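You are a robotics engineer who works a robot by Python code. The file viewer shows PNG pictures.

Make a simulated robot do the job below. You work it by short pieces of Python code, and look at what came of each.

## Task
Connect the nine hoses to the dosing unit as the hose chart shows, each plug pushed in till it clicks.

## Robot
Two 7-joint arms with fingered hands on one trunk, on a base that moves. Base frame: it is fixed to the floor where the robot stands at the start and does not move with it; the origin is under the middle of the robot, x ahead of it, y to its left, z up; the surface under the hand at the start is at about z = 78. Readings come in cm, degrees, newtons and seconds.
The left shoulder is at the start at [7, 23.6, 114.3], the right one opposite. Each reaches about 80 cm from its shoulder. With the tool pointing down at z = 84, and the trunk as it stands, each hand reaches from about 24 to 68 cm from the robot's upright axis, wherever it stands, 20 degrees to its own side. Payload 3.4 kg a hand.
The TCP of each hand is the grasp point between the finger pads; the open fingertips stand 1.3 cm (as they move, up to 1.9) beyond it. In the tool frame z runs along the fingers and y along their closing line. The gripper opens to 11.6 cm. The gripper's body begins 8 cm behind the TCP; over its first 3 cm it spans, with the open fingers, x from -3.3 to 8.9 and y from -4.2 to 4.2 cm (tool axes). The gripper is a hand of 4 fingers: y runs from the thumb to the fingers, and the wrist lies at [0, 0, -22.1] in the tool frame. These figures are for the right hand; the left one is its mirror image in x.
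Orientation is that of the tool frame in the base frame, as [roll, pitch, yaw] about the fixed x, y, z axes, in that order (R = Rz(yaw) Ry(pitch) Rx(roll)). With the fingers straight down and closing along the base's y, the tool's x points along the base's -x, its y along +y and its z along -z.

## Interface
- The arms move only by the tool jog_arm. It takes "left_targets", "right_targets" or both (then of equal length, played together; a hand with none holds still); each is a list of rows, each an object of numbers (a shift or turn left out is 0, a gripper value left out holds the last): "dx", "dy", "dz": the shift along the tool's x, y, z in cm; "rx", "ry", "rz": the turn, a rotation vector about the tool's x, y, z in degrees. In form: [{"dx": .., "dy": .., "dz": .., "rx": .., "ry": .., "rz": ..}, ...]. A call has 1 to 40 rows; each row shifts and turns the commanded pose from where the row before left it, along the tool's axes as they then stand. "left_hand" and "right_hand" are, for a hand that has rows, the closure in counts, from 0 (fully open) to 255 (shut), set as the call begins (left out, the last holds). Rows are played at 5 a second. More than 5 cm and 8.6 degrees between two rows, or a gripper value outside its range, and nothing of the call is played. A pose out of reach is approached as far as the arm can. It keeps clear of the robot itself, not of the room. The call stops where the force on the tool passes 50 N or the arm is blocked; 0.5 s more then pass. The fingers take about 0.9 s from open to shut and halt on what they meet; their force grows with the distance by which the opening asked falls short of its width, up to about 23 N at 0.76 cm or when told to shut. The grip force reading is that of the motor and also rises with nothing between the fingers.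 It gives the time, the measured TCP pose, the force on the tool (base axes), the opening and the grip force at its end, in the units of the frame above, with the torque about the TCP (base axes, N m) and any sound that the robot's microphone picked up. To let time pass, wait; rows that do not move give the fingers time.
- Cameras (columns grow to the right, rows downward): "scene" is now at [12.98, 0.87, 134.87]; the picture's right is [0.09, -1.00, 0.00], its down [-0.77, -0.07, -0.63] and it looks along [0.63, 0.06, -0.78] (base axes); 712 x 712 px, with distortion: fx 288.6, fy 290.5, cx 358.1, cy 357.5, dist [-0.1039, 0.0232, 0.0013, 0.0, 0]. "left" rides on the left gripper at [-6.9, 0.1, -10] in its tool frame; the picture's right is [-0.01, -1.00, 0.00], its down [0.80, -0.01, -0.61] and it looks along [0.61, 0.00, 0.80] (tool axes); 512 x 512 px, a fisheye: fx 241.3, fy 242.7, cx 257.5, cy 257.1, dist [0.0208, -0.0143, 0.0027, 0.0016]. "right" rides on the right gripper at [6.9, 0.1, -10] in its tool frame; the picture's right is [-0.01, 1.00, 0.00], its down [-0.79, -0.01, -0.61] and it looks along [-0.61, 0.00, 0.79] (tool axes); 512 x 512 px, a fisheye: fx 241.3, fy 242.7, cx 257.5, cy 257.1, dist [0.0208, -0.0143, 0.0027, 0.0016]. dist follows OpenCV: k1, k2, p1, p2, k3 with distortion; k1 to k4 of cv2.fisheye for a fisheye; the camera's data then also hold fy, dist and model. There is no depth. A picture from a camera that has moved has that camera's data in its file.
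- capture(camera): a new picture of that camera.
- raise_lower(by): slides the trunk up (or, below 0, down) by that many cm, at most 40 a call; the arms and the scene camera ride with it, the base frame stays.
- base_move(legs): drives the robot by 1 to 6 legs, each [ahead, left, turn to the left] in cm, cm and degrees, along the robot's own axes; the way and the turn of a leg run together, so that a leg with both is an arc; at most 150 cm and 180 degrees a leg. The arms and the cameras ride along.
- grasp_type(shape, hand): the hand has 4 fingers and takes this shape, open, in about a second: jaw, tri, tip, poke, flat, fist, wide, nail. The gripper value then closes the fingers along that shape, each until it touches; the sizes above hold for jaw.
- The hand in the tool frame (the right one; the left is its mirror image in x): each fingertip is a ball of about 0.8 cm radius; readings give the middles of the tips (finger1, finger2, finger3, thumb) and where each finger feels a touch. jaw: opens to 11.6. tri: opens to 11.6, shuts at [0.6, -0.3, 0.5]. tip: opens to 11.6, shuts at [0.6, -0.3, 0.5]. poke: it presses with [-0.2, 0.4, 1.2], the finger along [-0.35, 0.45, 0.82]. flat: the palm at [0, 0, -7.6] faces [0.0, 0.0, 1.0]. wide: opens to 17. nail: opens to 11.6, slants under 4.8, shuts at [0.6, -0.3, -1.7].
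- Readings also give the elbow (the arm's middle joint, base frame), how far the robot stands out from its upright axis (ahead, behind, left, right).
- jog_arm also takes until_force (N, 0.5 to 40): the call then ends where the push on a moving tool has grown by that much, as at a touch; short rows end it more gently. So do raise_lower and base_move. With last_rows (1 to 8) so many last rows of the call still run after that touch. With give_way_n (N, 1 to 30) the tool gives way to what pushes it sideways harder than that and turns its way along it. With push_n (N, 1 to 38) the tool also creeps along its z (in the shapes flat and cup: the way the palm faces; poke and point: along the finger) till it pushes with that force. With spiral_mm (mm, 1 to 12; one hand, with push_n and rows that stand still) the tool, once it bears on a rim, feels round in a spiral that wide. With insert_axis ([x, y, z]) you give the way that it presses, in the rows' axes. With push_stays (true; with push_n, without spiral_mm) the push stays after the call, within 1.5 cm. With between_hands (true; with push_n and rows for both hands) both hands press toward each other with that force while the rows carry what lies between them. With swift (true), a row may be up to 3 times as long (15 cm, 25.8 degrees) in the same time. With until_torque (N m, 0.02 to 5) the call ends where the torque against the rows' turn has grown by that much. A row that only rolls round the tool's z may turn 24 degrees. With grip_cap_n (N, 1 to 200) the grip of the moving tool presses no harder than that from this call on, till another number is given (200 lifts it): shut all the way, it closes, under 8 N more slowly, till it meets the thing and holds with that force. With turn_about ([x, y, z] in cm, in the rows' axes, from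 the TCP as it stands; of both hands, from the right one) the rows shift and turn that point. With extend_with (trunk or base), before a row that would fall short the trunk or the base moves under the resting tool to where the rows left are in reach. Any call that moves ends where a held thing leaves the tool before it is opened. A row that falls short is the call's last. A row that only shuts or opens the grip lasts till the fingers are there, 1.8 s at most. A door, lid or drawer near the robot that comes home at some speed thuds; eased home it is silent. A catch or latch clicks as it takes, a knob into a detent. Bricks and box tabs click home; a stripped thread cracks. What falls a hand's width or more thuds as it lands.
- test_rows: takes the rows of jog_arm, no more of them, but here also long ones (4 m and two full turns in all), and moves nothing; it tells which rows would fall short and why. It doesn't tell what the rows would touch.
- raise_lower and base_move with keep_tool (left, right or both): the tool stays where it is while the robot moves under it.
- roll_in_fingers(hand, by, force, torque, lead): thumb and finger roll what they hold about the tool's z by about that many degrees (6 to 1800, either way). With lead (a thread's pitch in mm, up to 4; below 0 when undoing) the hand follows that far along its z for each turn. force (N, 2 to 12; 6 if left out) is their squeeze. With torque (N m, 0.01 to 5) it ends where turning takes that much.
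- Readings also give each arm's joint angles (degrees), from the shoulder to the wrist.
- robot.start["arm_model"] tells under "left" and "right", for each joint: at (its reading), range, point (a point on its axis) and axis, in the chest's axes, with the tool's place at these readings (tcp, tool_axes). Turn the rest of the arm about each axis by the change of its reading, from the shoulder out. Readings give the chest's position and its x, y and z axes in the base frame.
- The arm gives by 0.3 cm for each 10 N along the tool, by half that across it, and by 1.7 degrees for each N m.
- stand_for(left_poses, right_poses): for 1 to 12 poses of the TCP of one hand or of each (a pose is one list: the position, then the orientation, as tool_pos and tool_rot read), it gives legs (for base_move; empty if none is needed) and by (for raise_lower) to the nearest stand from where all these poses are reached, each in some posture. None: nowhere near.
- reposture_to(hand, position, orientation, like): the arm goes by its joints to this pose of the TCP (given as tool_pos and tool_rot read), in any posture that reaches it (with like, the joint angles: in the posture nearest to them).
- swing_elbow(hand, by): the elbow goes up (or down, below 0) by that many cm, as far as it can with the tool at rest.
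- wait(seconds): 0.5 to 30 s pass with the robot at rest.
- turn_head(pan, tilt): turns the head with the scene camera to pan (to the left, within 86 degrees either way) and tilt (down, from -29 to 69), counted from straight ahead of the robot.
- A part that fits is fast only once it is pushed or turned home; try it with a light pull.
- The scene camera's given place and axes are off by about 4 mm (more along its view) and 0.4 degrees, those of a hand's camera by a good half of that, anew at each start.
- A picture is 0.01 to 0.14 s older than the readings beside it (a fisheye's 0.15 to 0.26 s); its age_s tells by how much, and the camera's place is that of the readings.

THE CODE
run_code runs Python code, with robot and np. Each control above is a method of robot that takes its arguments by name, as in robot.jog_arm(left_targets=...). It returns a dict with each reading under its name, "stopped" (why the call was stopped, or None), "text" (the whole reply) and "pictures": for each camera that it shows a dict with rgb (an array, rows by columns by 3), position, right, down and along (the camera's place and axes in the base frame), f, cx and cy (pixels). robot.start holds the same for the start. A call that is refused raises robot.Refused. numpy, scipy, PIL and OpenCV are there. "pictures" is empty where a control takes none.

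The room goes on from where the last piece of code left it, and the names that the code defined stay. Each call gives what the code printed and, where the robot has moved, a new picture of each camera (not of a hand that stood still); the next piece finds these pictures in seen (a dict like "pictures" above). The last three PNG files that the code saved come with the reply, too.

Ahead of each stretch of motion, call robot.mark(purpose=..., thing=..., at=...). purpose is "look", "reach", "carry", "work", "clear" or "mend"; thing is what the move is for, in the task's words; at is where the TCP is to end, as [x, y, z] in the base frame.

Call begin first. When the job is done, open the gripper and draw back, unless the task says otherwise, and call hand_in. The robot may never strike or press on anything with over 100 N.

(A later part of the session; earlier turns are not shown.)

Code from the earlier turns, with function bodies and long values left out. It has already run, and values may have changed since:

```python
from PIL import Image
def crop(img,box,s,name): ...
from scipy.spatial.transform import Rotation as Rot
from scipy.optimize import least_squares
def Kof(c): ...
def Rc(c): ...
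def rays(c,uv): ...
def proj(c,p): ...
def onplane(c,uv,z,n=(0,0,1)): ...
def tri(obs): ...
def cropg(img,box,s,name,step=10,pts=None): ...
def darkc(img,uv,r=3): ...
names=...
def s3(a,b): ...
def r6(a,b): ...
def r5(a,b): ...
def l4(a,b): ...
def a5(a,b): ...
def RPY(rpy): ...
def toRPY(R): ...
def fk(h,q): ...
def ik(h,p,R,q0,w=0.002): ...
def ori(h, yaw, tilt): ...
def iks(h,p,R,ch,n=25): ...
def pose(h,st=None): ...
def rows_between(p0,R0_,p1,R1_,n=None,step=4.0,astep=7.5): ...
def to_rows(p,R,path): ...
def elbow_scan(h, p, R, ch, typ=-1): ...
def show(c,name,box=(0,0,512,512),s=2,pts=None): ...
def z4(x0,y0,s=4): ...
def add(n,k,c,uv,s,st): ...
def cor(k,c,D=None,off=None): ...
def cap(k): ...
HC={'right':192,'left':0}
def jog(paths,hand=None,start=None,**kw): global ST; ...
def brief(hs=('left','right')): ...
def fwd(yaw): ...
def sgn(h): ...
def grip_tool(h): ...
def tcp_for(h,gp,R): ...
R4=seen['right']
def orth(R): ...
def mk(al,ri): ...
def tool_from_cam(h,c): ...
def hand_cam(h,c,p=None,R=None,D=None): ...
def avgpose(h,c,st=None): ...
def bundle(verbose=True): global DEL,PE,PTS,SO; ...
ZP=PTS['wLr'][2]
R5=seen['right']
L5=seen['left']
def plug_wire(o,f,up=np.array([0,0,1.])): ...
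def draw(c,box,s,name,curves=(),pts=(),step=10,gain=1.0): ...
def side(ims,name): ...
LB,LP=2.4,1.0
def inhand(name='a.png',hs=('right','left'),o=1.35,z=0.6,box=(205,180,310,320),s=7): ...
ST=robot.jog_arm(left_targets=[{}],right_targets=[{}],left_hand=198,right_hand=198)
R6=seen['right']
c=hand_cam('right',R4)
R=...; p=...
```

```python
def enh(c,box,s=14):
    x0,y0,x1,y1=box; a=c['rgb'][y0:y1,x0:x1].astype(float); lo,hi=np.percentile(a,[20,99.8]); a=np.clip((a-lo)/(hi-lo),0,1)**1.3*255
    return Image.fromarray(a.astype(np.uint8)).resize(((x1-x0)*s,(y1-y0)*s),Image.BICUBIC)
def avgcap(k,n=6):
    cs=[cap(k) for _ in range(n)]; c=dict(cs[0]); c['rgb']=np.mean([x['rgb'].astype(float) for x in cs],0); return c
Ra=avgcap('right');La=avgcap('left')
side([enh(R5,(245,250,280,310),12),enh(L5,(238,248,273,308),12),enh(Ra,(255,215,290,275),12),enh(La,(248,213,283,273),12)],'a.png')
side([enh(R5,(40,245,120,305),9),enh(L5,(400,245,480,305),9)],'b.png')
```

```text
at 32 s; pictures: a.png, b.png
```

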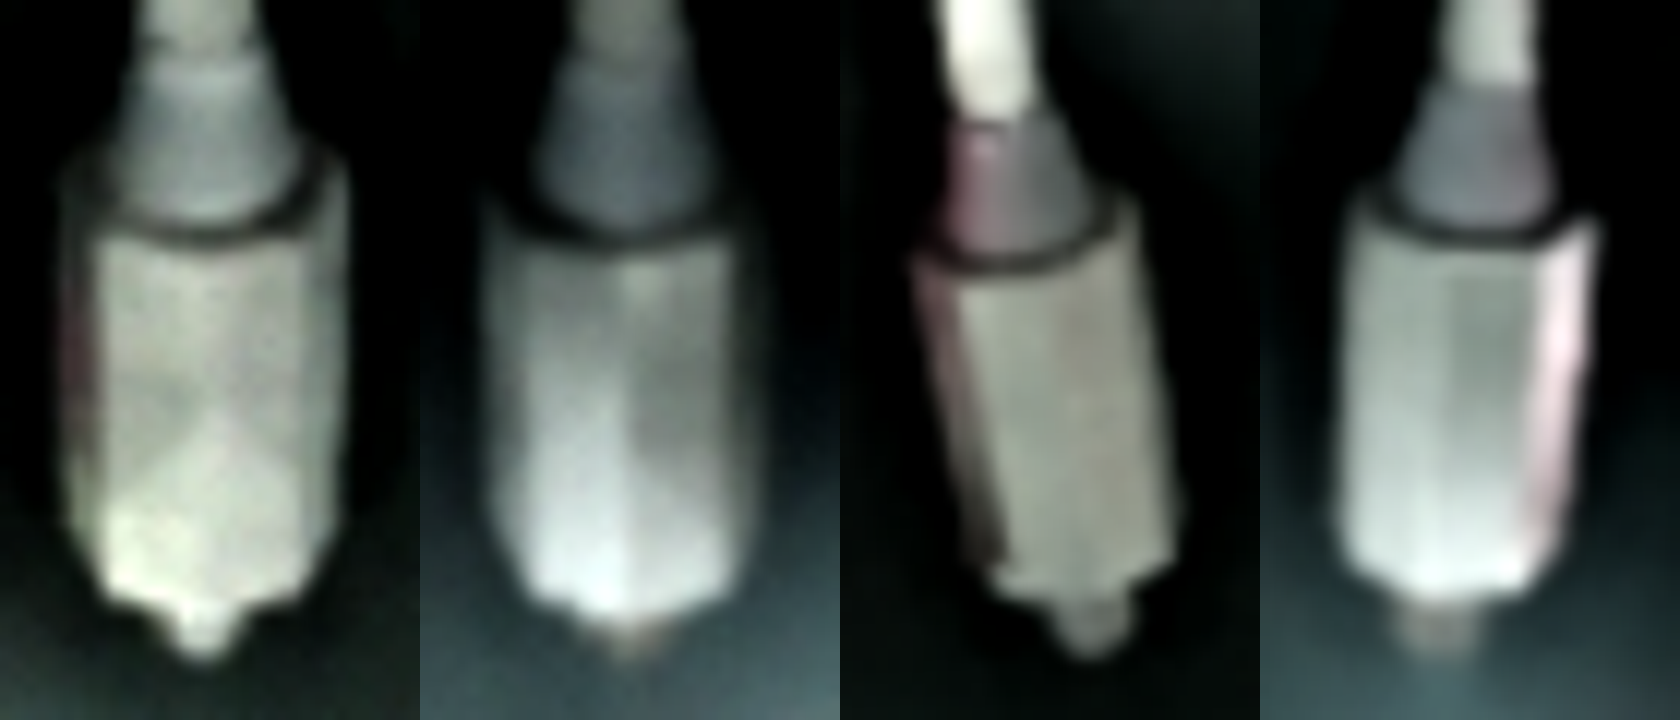

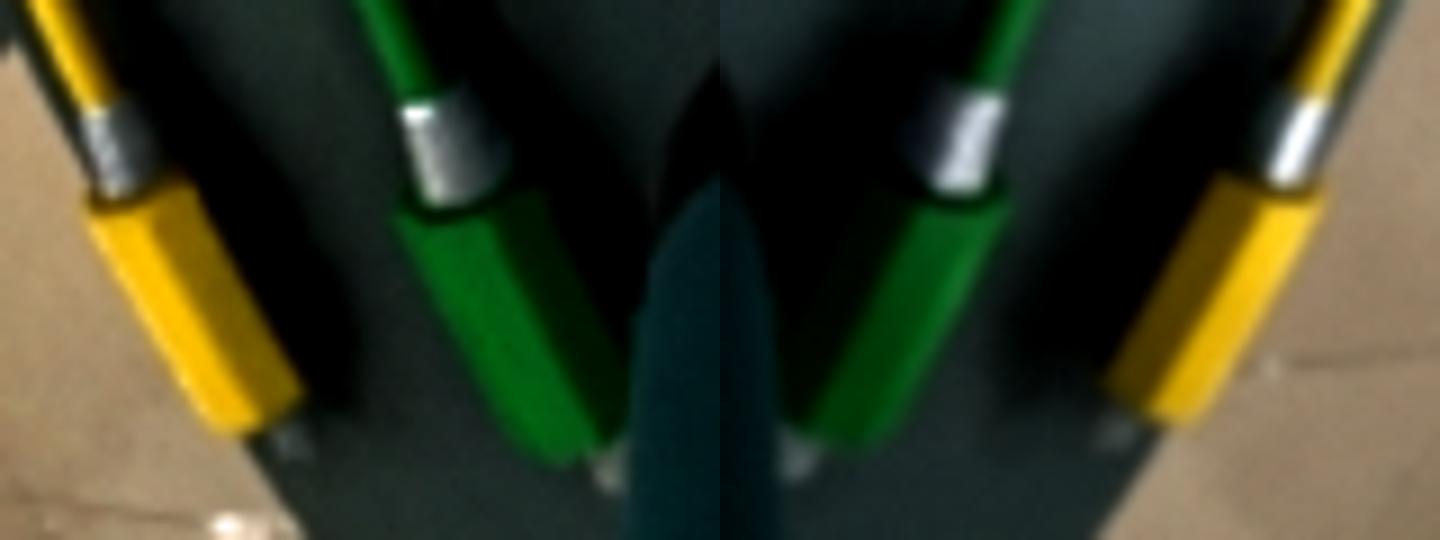

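```python
def grip_tool(h): return np.array([1.9*sgn(h),0,-1.72])
G={}
for h,o,yaw in (('right',[63.43,18.3,80.05],-80.4),('left',[62.87,56.93,80.05],86)):
    R=ori(h,yaw,-1.0); G[h]=(tcp_for(h,np.array(o)+0.65*fwd(yaw),R),R)
start={h:avgpose(h,seen[h]) for h in G}
robot.mark(purpose="mend",thing="white hose, both plugs",at=G['right'][0].round(1).tolist())
paths={h:rows_between(*start[h],G[h][0]+[0,0,2.2],G[h][1],n=2)+[(G[h][0]+[0,0,dz],G[h][1]) for dz in (1.0,0.5,0.25,0.05,-0.1,-0.25,-0.4)] for h in G}
jog(paths,start=start,until_force=2.5)
brief(); inhand(o=1.25,z=-1.55,box=(205,200,310,340))
```

```text
t 35.3 stopped: stopped in row 5 (left hand): the force on the tool changed by as much as was asked; the commanded pose now lies on the row's line, as far along as the tool got | base [18.77, 16.01, 0.1]
  left [62.72, 55.65, 79.32] [-179.8, 1.1, 86.1] F [-0.3, 0.8, 0.8]  M [0.03, 0.04, -0.03] w 2.51 g 0.0 
    tips [[-1.88, 2.15, -1.71], [1.9, 2.07, -1.61], [1.87, -2.11, -1.63], [-1.93, -2.06, -1.73]] q [42.7, 72.3, -56.6, 98.0, 76.2, -79.5, 18.9]
  right [63.11, 19.42, 79.37] [179.8, -1.0, 99.8] F [0.1, 0.2, -0.3]  M [-0.04, 0.01, 0.01] w 2.65 g 0.1 
    tips [[1.94, 2.12, -1.74], [-1.83, 2.16, -1.8], [-1.9, -2.07, -1.81], [1.82, -2.1, -1.71]] q [74.6, 9.3, -94.5, 81.9, 75.9, -79.9, 64.6]
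  >> left_touch: [-, -, [1.89, -2.62, -1.13], -]
  >> stopped in row 5 (left hand): the force on the tool changed by as much as was asked; the commanded pose now lies on the row's line, as far along as the tool got
at 35 s; pictures: scene, right, left, a.png
```

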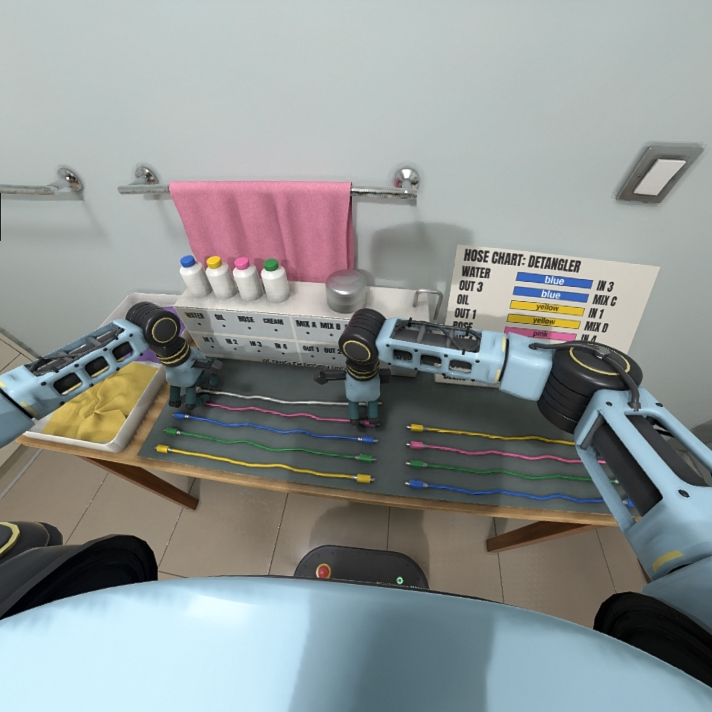

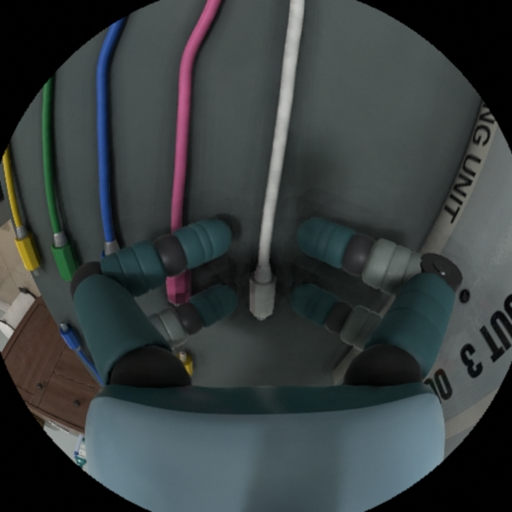

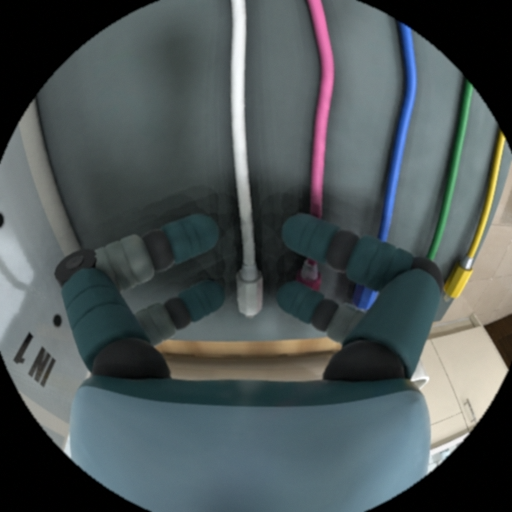

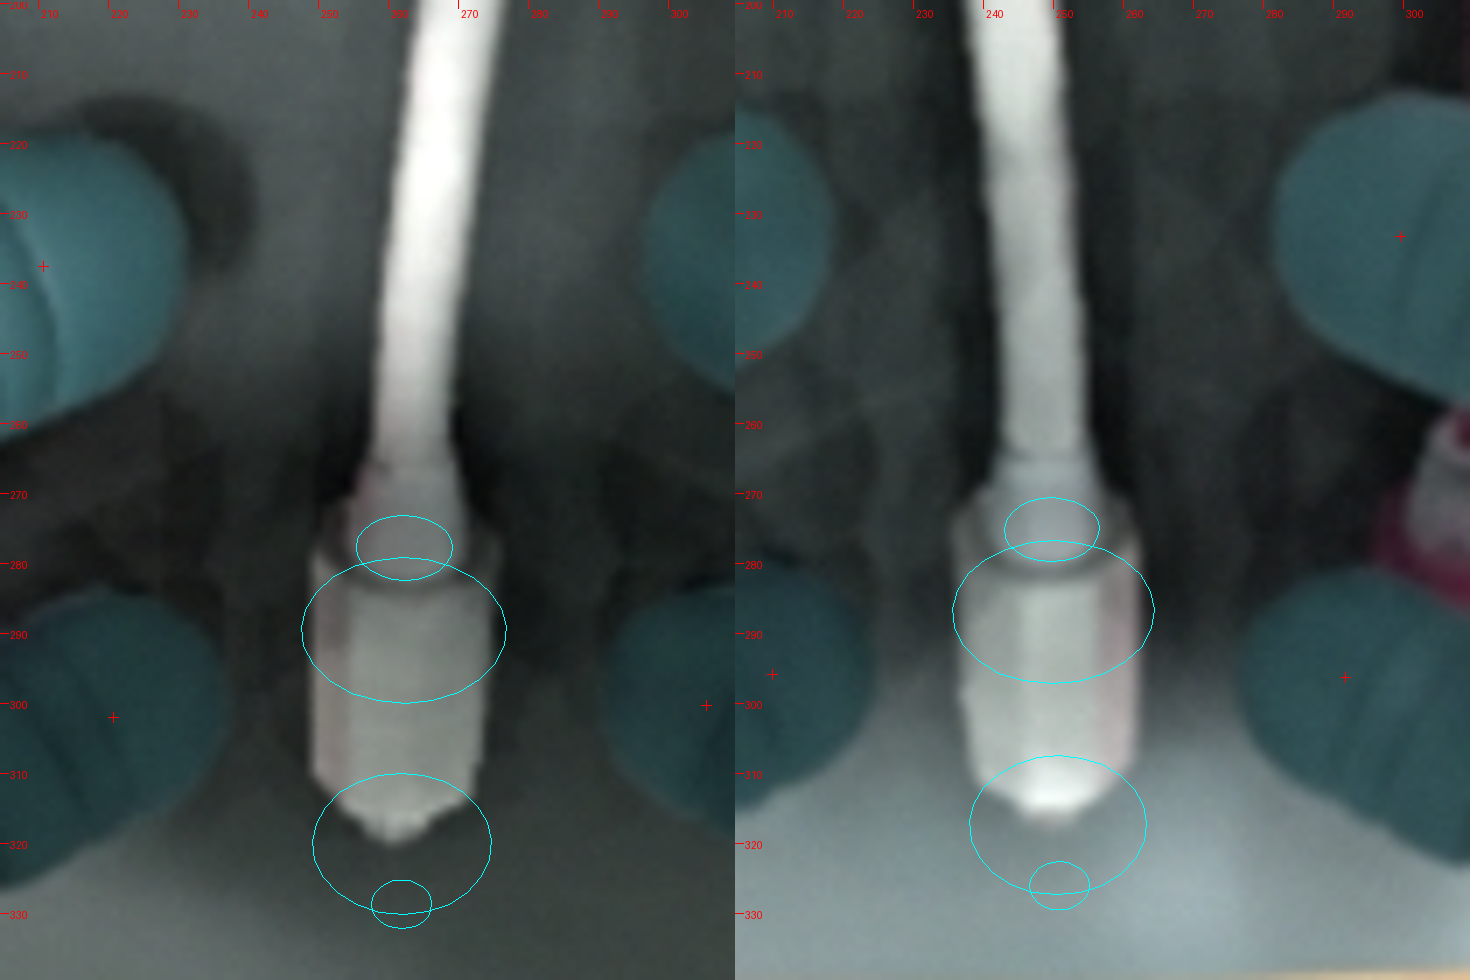

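```python
L=[dict(dy=0.45,dz=0.15),dict(dy=0.35,dz=0.3),dict(dy=0.3,dz=0.25),dict(dy=0.2,dz=0.15),dict(dz=0.12),dict(dz=0.12),dict(dz=0.12),dict(dz=0.12)]
Rr=[dict(dz=0.3,dy=-0.05),dict(dz=0.3),dict(dz=0.2),dict(dz=0.12),dict(dz=0.12),dict(dz=0.12),dict(dz=0.12),dict(dz=0.12)]
ST=robot.jog_arm(left_targets=L,right_targets=Rr,until_force=2.5)
brief(); inhand(o=1.25,z=-1.55,box=(205,200,310,340))
```

```text
t 37.1 stopped: stopped in row 7 (left hand): the force on the tool changed by as much as was asked; the commanded pose now lies on the row's line, as far along as the tool got | base [18.77, 16.01, 0.1]
  left [64.01, 55.55, 78.54] [-179.9, 1.1, 86.1] F [0.0, -0.1, 0.4]  M [0.03, 0.03, -0.01] w 2.49 g 0.1 
    tips [[-1.88, 2.15, -1.71], [1.9, 2.07, -1.61], [1.87, -2.11, -1.63], [-1.93, -2.06, -1.73]] q [43.4, 69.0, -56.8, 94.2, 74.9, -79.8, 17.8]
  right [63.27, 19.49, 78.43] [179.8, -1.0, 99.8] F [0.3, -0.1, 1.4]  M [-0.05, -0.03, 0.02] w 2.6 g 0.0 
    tips [[1.94, 2.12, -1.74], [-1.89, 2.09, -1.65], [-1.85, -2.1, -1.77], [1.82, -2.1, -1.71]] q [73.7, 8.8, -94.9, 80.8, 75.2, -79.2, 64.3]
  >> right_touch: [-, [-2.26, 1.73, -0.93], -, -]
  >> stopped in row 7 (left hand): the force on the tool changed by as much as was asked; the commanded pose now lies on the row's line, as far along as the tool got
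at 37 s; pictures: scene, right, left, a.png
```

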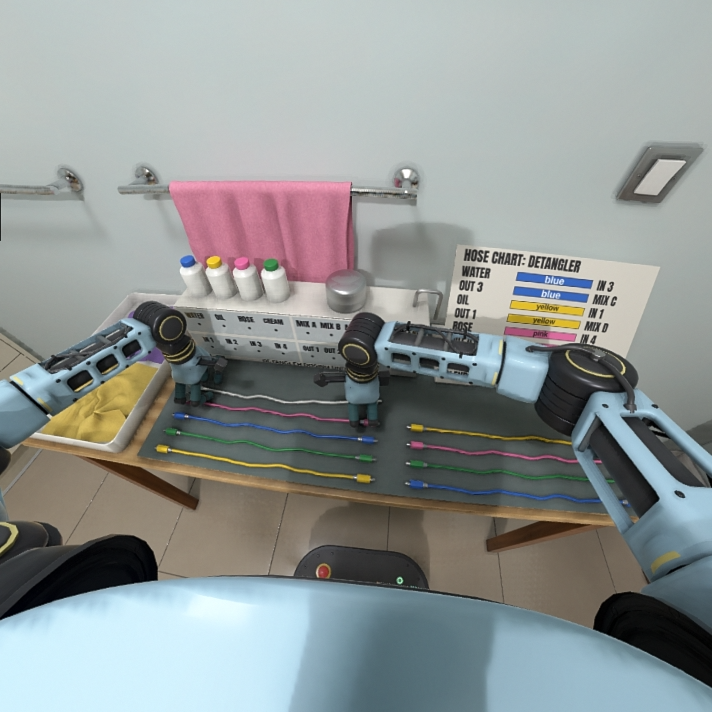

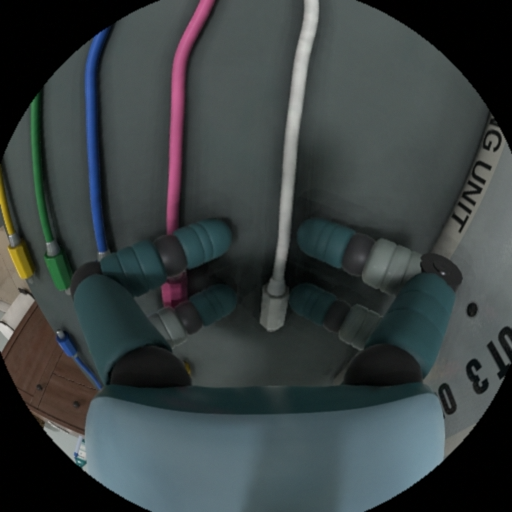

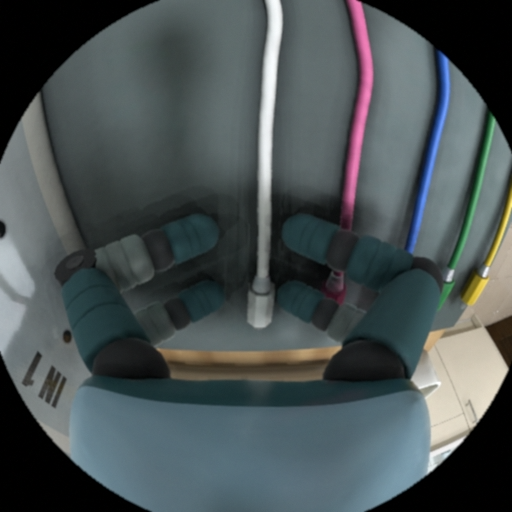

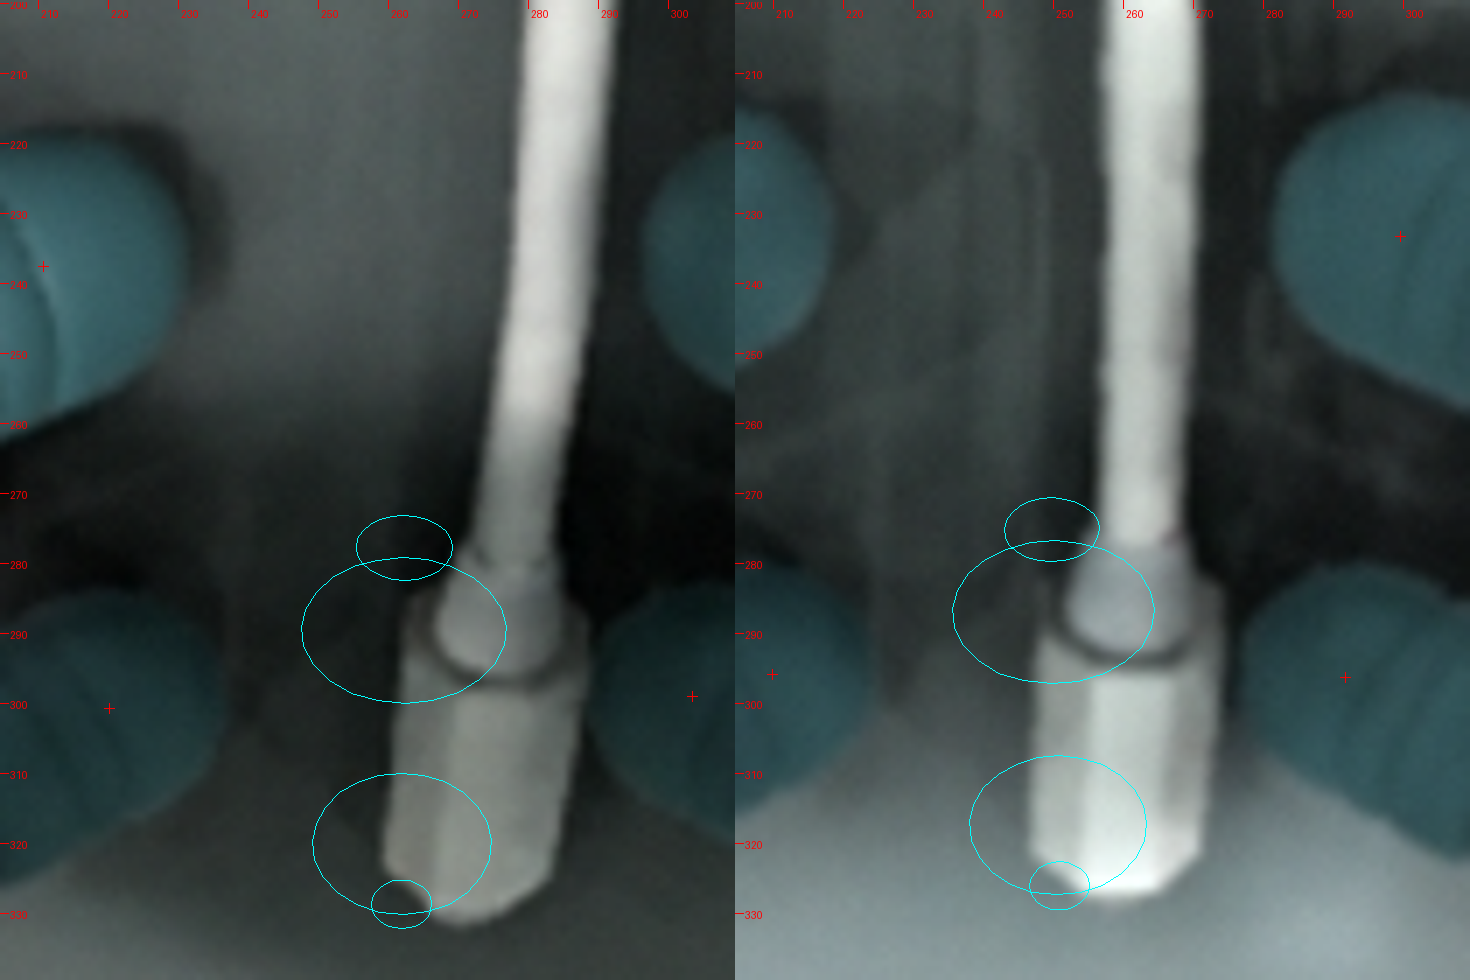

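```python
ST=robot.jog_arm(left_targets=[{},{},{},{},{},{}],right_targets=[{},{},{},{},{},{}],left_hand=255,right_hand=255,grip_cap_n=5,push_n=3)
HC.update(left=255,right=255)
brief(); inhand(o=1.25,z=-1.55,box=(205,200,310,340))
```

```text
t 41.0 stopped: None | base [18.77, 16.01, 0.1]
  left [64.02, 55.49, 78.43] [-179.9, 1.1, 86.1] F [0.8, 0.7, 3.1] [0.32, -0.16, 3.23] M [0.05, 0.01, -0.01] w 0.12 g 5.6 
    tips [[-1.93, 0.86, -1.77], [1.92, 1.3, -1.78], [1.9, -1.27, -1.76], [-1.83, -0.64, -1.71]] q [43.3, 68.9, -56.8, 94.1, 74.8, -79.7, 17.8]
  right [63.24, 19.39, 78.33] [179.8, -1.0, 99.8] F [1.1, 0.1, 3.3] [0.78, 0.97, 2.9] M [0.0, -0.01, 0.02] w 0.15 g 5.3 
    tips [[1.9, 0.87, -1.73], [-1.87, 1.19, -1.79], [-1.89, -1.3, -1.74], [1.92, -0.66, -1.72]] q [73.6, 8.8, -94.9, 80.6, 75.1, -79.1, 64.1]
  >> left_touch: [-, [1.85, 0.7, -1.69], [1.83, -0.64, -1.75], [-1.64, -0.1, -1.15]]
  >> right_touch: [[1.47, 0.45, -0.94], [-1.94, 0.68, -1.58], [-1.87, -0.73, -1.58], -]
at 42 s; pictures: scene, right, left, a.png
```

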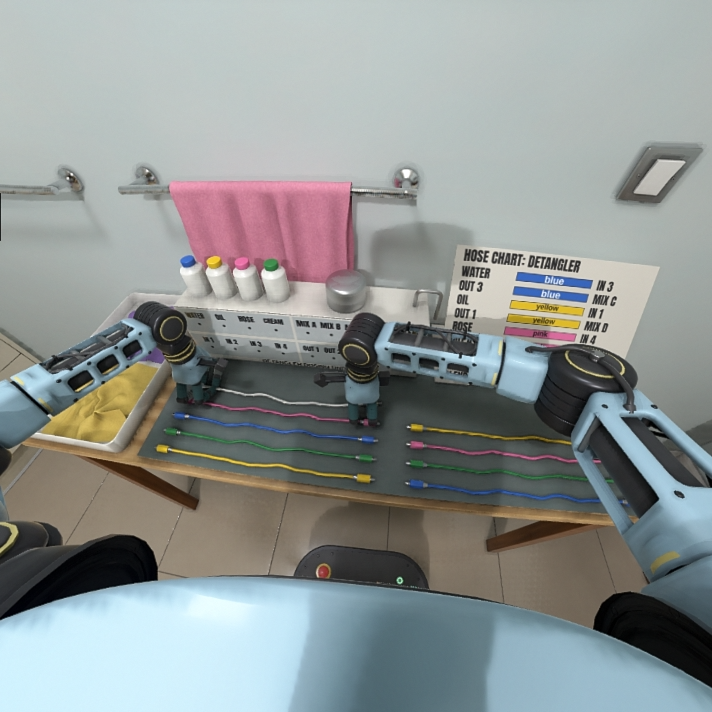

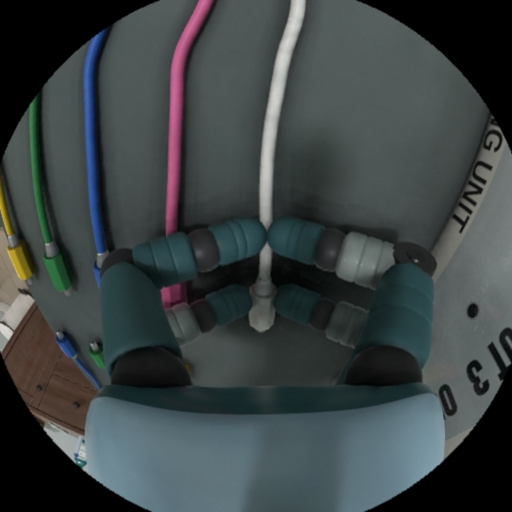

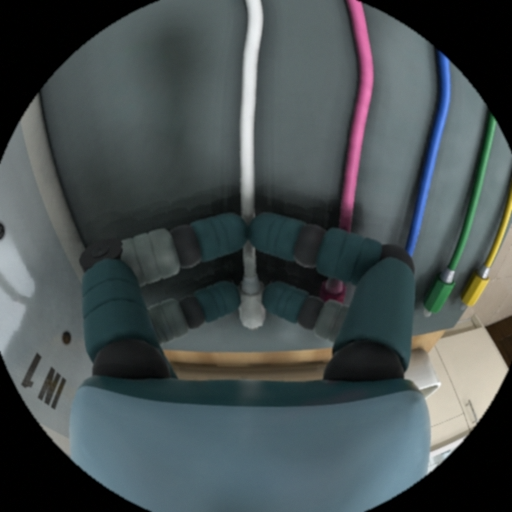

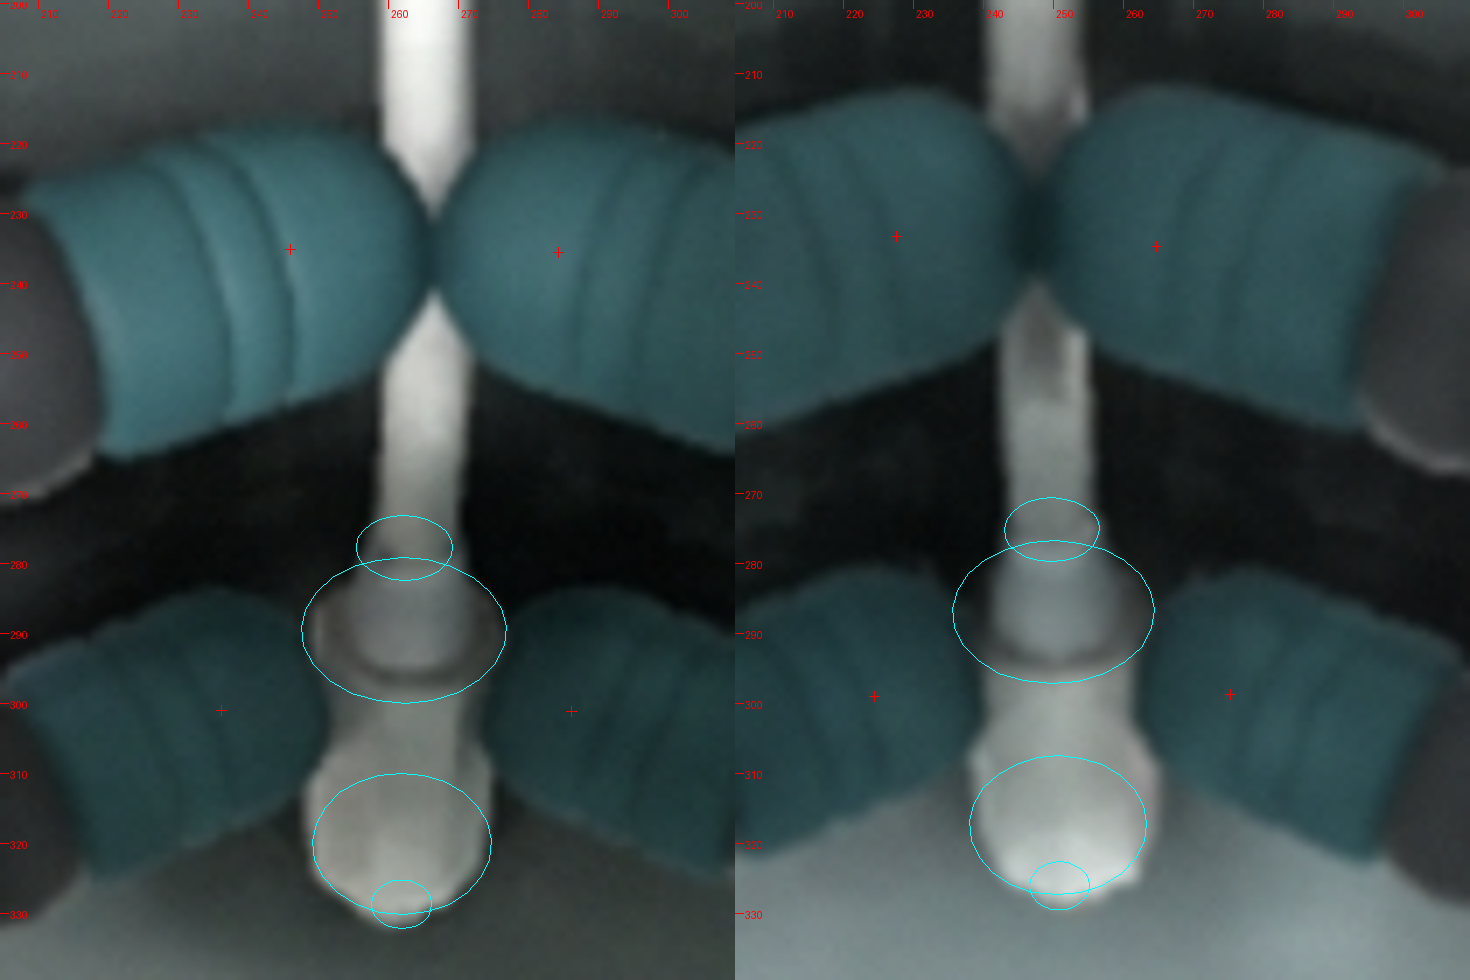

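```python
robot.mark(purpose="carry",thing="white hose",at=[68,10.4,82])
ST=robot.jog_arm(left_targets=[dict(dz=-0.8),dict(dz=-0.8,dx=-0.2),dict(dz=-0.8,dx=-0.4),dict(dz=-0.8,dx=-0.6),dict(dz=-0.8,dx=-0.8)],right_targets=[dict(dz=-0.8)]*5)
brief(); inhand(o=1.25,z=-1.55,box=(205,200,310,340))
```

```text
t 43.7 stopped: None | base [18.77, 16.0, 0.1]
  left [63.89, 53.67, 82.23] [-179.9, 1.1, 86.1] F [0.1, -0.1, 0.4]  M [0.01, -0.02, 0.0] w 0.12 g 4.5 
    tips [[-1.93, 0.86, -1.77], [1.92, 1.3, -1.78], [1.9, -1.27, -1.76], [-1.83, -0.64, -1.71]] q [46.0, 70.0, -54.8, 99.5, 76.2, -85.2, 21.7]
  right [63.28, 19.41, 82.27] [-179.8, -1.1, 99.6] F [-0.2, -0.4, 0.5]  M [0.0, -0.03, 0.03] w 0.15 g 4.9 
    tips [[1.9, 0.87, -1.73], [-1.87, 1.19, -1.79], [-1.89, -1.3, -1.74], [1.92, -0.66, -1.72]] q [76.5, 9.8, -91.7, 83.5, 77.7, -83.5, 64.8]
  >> left_touch: [-, [1.83, 0.72, -1.7], [1.94, -0.72, -1.71], -]
  >> right_touch: [-, [-1.87, 0.68, -1.76], [-1.93, -0.72, -1.64], -]
at 44 s; pictures: scene, right, left, a.png
```

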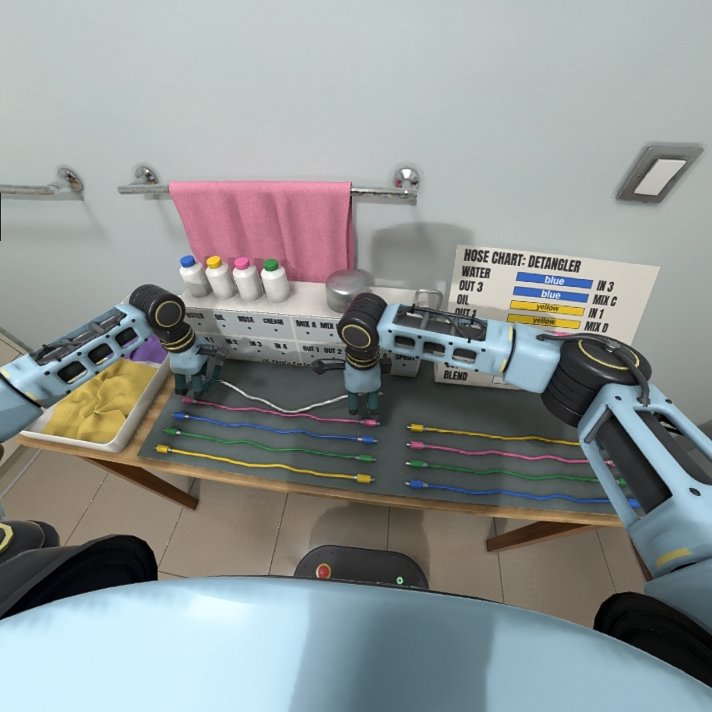

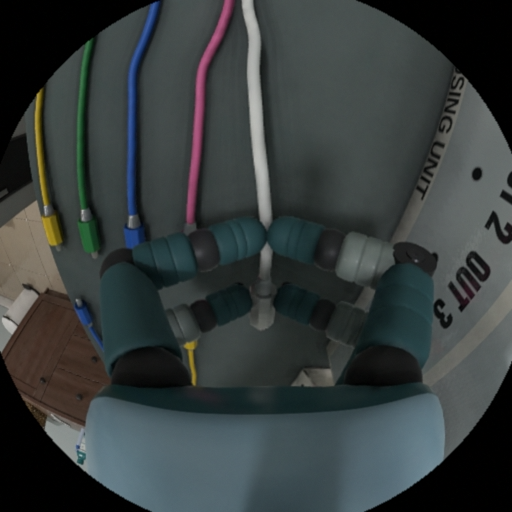

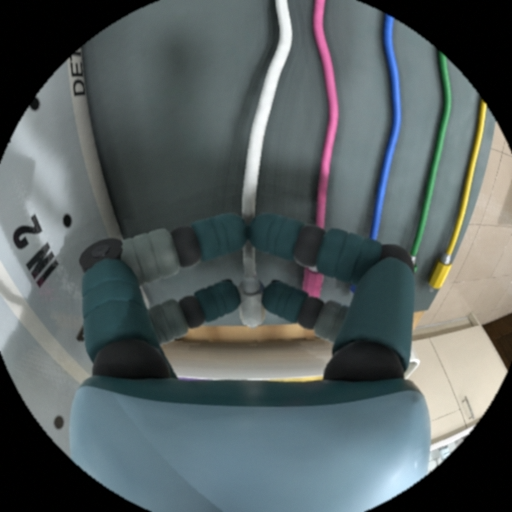

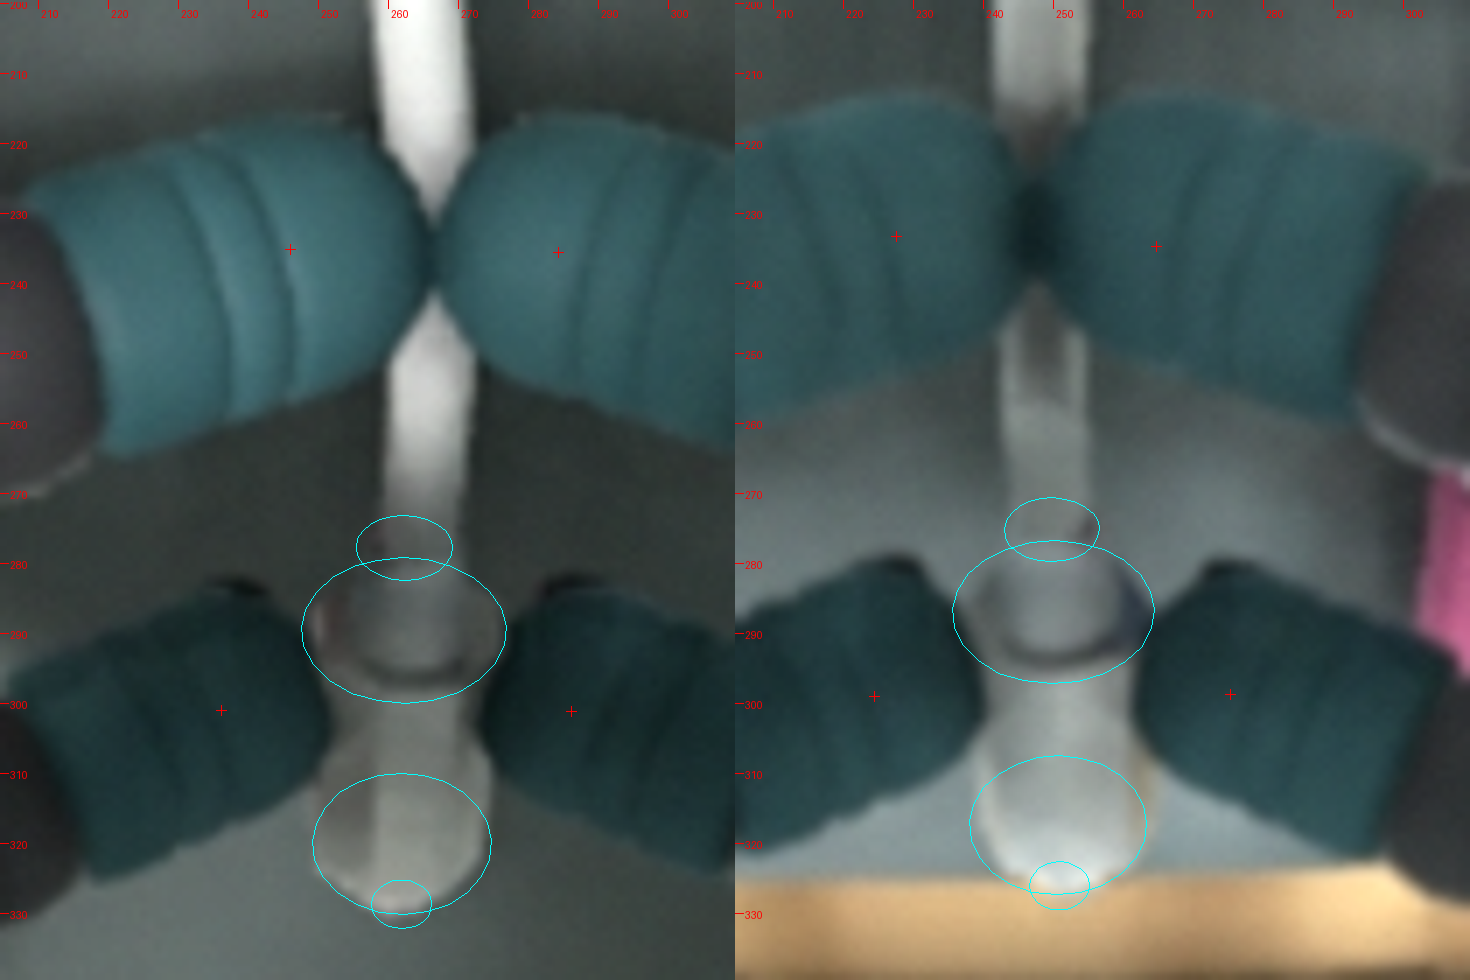

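```python
import time
from scipy.interpolate import PchipInterpolator
def ori(h,yaw,tilt,lean=0):
    a=np.radians(yaw); t=np.radians(tilt)
    f=np.array([np.cos(a),np.sin(a),0]); u=np.array([0,0,1.])
    z=f*np.sin(t)-u*np.cos(t); back=-f*np.cos(t)-u*np.sin(t)
    x=back if h=='right' else -back
    return Rot.from_rotvec(-f*np.radians(lean)).as_matrix()@np.stack([x,np.cross(z,x),z],1)   # lean>0: hand leans to the plug's left
def ytl(h,R,near=0):
    f=R[:,0]*sgn(h); y0=np.degrees(np.arctan2(f[1],f[0]))
    s=least_squares(lambda v:Rot.from_matrix(ori(h,*v).T@R).as_rotvec(),[y0,0,0]); v=s.x
    v[0]=(v[0]-near+180)%360-180+near
    return v
def spline(ways,step=4.2,astep=7.5,n=None,ease=0.55):
    """ways: {hand:[[x,y,z,yaw,tilt,lean],...]} (same count), first = where it stands"""
    W={h:np.array(w,float) for h,w in ways.items()}
    d=np.max([np.maximum(np.linalg.norm(np.diff(w[:,:3],axis=0),axis=1)/step,np.linalg.norm(np.diff(w[:,3:],axis=0),axis=1)/astep) for w in W.values()],0)
    d=np.maximum(d,0.5)**0.85; t=np.r_[0,np.cumsum(d)]; t/=t[-1]
    F={h:PchipInterpolator(t,w) for h,w in W.items()}
    for N in range(n or 2,41):
        u=np.arange(N+1)/N; u=u-ease*np.sin(2*np.pi*u)/(2*np.pi)
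        V={h:F[h](u) for h in W}
        if all(np.linalg.norm(np.diff(v[:,:3],axis=0),axis=1).max()<=step*1.1 and np.linalg.norm(np.diff(v[:,3:],axis=0),axis=1).max()<=astep*1.1 for v in V.values()): break
    return {h:[(v[:3],ori(h,*v[3:])) for v in V[h][1:]] for h in W}
def here(h,avg=True):
    p,R=avgpose(h,cap(h)) if avg else pose(h)
    return p,R
def way0(h,pr): return list(pr[0])+list(ytl(h,pr[1]))
def test(paths,start):
    a={h+'_targets':to_rows(*start[h],paths[h]) for h in paths}
    print(robot.test_rows(**a)['text'])
A=np.array([PTS[n] for n in names]); FYAW=-np.degrees(np.arctan(np.polyfit(A[:,1],A[:,0],1)[0])); print(FYAW)
def pin_tool(h): return np.array([(1.25+LB+LP)*sgn(h),0,-1.6])
def at_port(h,n,gap,tilt=3,lean=0,pin=None):
    R=ori(h,FYAW,tilt,lean); return PTS[n]-gap*fwd(FYAW)-R@(pin_tool(h) if pin is None else pin),R
start={h:here(h) for h in ('left','right')}
pt,Rt=at_port('left','SPOUT',2.5)
ways={'left':[way0('left',start['left']),[62.5,45,88,70,0,0],[61.5,18,87,12,2,0],list(pt)+[FYAW,3,0]],
      'right':[way0('right',start['right']),[62,12,88.5,-80,0,0],[60,-12,90,-70,0,0],[60,-17.5,90,-62,0,0]]}
paths=spline(ways); print(len(paths['left']),pt)
for (a,Ra_),(b,Rb_) in zip(paths['left'],paths['right']): print(a,b,np.linalg.norm(a+Ra_@[-1.9,0,-1.5]-b-Rb_@[1.9,0,-1.5]).round(1))
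test(paths,start)
```

```text
-1.3743071929461421
21 [64.78 10.53 81.85]
[63.75 52.85 82.95] [63.11 18.78 83.05] 30.4
[63.56 51.95 83.82] [62.96 18.01 83.94] 30.2
[63.34 50.86 84.84] [62.78 17.07 84.98] 30.1
[63.09 49.52 85.99] [62.58 15.92 86.16] 29.9
[62.82 47.87 87.14] [62.35 14.49 87.38] 29.7
[62.57 45.85 87.92] [62.09 12.74 88.32] 29.4
[62.39 43.4  88.  ] [61.83 10.59 88.69] 29.2
[62.21 40.49 87.97] [61.53  7.98 89.  ] 29.0
[62.04 37.18 87.92] [61.2   4.95 89.28] 28.9
[61.87 33.59 87.84] [60.87  1.67 89.52] 28.7
[61.73 29.92 87.72] [60.56 -1.69 89.71] 28.7
[61.62 26.36 87.57] [60.31 -4.9  89.85] 28.6
[61.55 23.08 87.39] [60.13 -7.79 89.94] 28.4
[61.51 20.21 87.19] [ 60.03 -10.21  89.99] 28.2
[61.5  17.83 86.98] [ 60.   -12.14  90.  ] 28.0
[61.85 15.89 86.33] [ 60.   -13.63  90.  ] 27.7
[62.49 14.34 85.32] [ 60.   -14.79  90.  ] 27.6
[63.17 13.1  84.28] [ 60.  -15.7  90. ] 27.7
[63.78 12.1  83.35] [ 60.   -16.41  90.  ] 27.7
[64.31 11.27 82.55] [ 60.   -16.99  90.  ] 27.8
[64.78 10.53 81.85] [ 60.  -17.5  90. ] 27.9
every row is in reach
left fingertips at the last pose, as now bent (base frame): [[62.6, 9.6, 83.6], [66.4, 9.1, 83.9], [66.5, 11.7, 83.9], [62.7, 11.2, 83.6]]
right fingertips at the last pose, as now bent (base frame): [[60.0, -15.4, 91.6], [62.0, -18.6, 91.7], [59.8, -19.8, 91.7], [58.5, -16.2, 91.6]]
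at 49 s; pictures: scene
```

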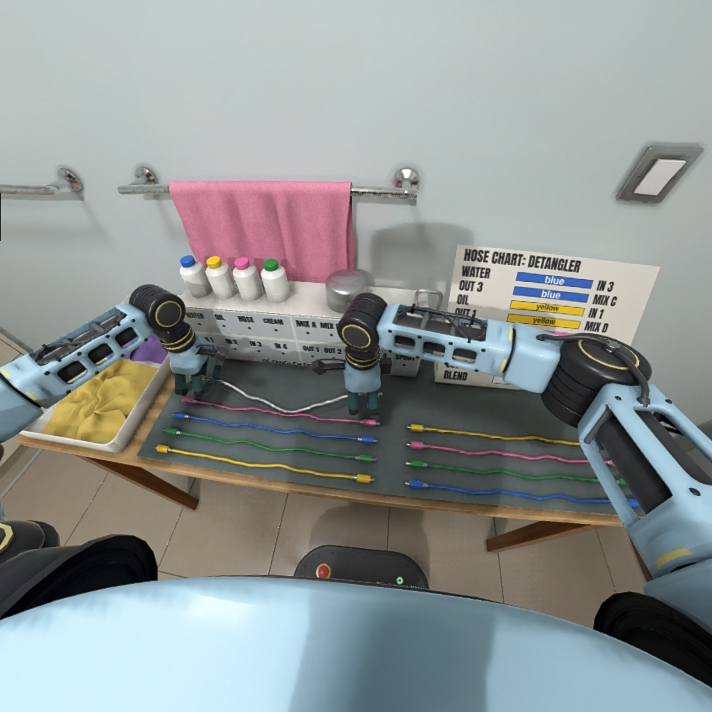

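```python
ways['right']=[way0('right',start['right']),[62,12.5,88.5,-80,0,0],[60.5,-9,90,-68,0,0],[60.5,-13,90,-60,0,0]]
paths=spline(ways)
robot.mark(purpose="carry",thing="white hose plug to SPOUT",at=pt.round(1).tolist())
jog(paths,start=start,grip_cap_n=8)
brief(); inhand(o=1.25,z=-1.55,box=(205,200,310,360),s=6)
```

```text
t 54.9 stopped: None | base [18.77, 16.0, 0.1]
  left [64.77, 10.39, 82.01] [179.9, -2.8, -1.5] F [-0.5, 0.0, 0.2]  M [-0.04, 0.01, -0.04] w 0.11 g 8.1 
    tips [[-1.89, 0.87, -1.73], [2.0, 1.2, -1.74], [1.89, -1.25, -1.82], [-1.91, -0.57, -1.7]] q [64.8, 3.5, -77.8, 78.0, 60.5, -92.9, -20.9]
  right [60.61, -12.87, 89.86] [179.9, 0.3, 120.0] F [0.7, 0.4, 0.1]  M [0.02, -0.02, -0.01] w 0.1 g 8.5 
    tips [[1.9, 0.87, -1.73], [-1.87, 1.19, -1.79], [-1.94, -1.19, -1.83], [1.92, -0.66, -1.72]] q [81.7, 71.5, -84.9, 117.5, 86.0, -88.6, 16.0]
  >> left_touch: [-, [1.79, 0.6, -1.63], [1.84, -0.63, -1.6], -]
  >> right_touch: [-, [-1.78, 0.59, -1.62], [-1.91, -0.64, -1.67], -]
at 55 s; pictures: scene, right, left, a.png
```

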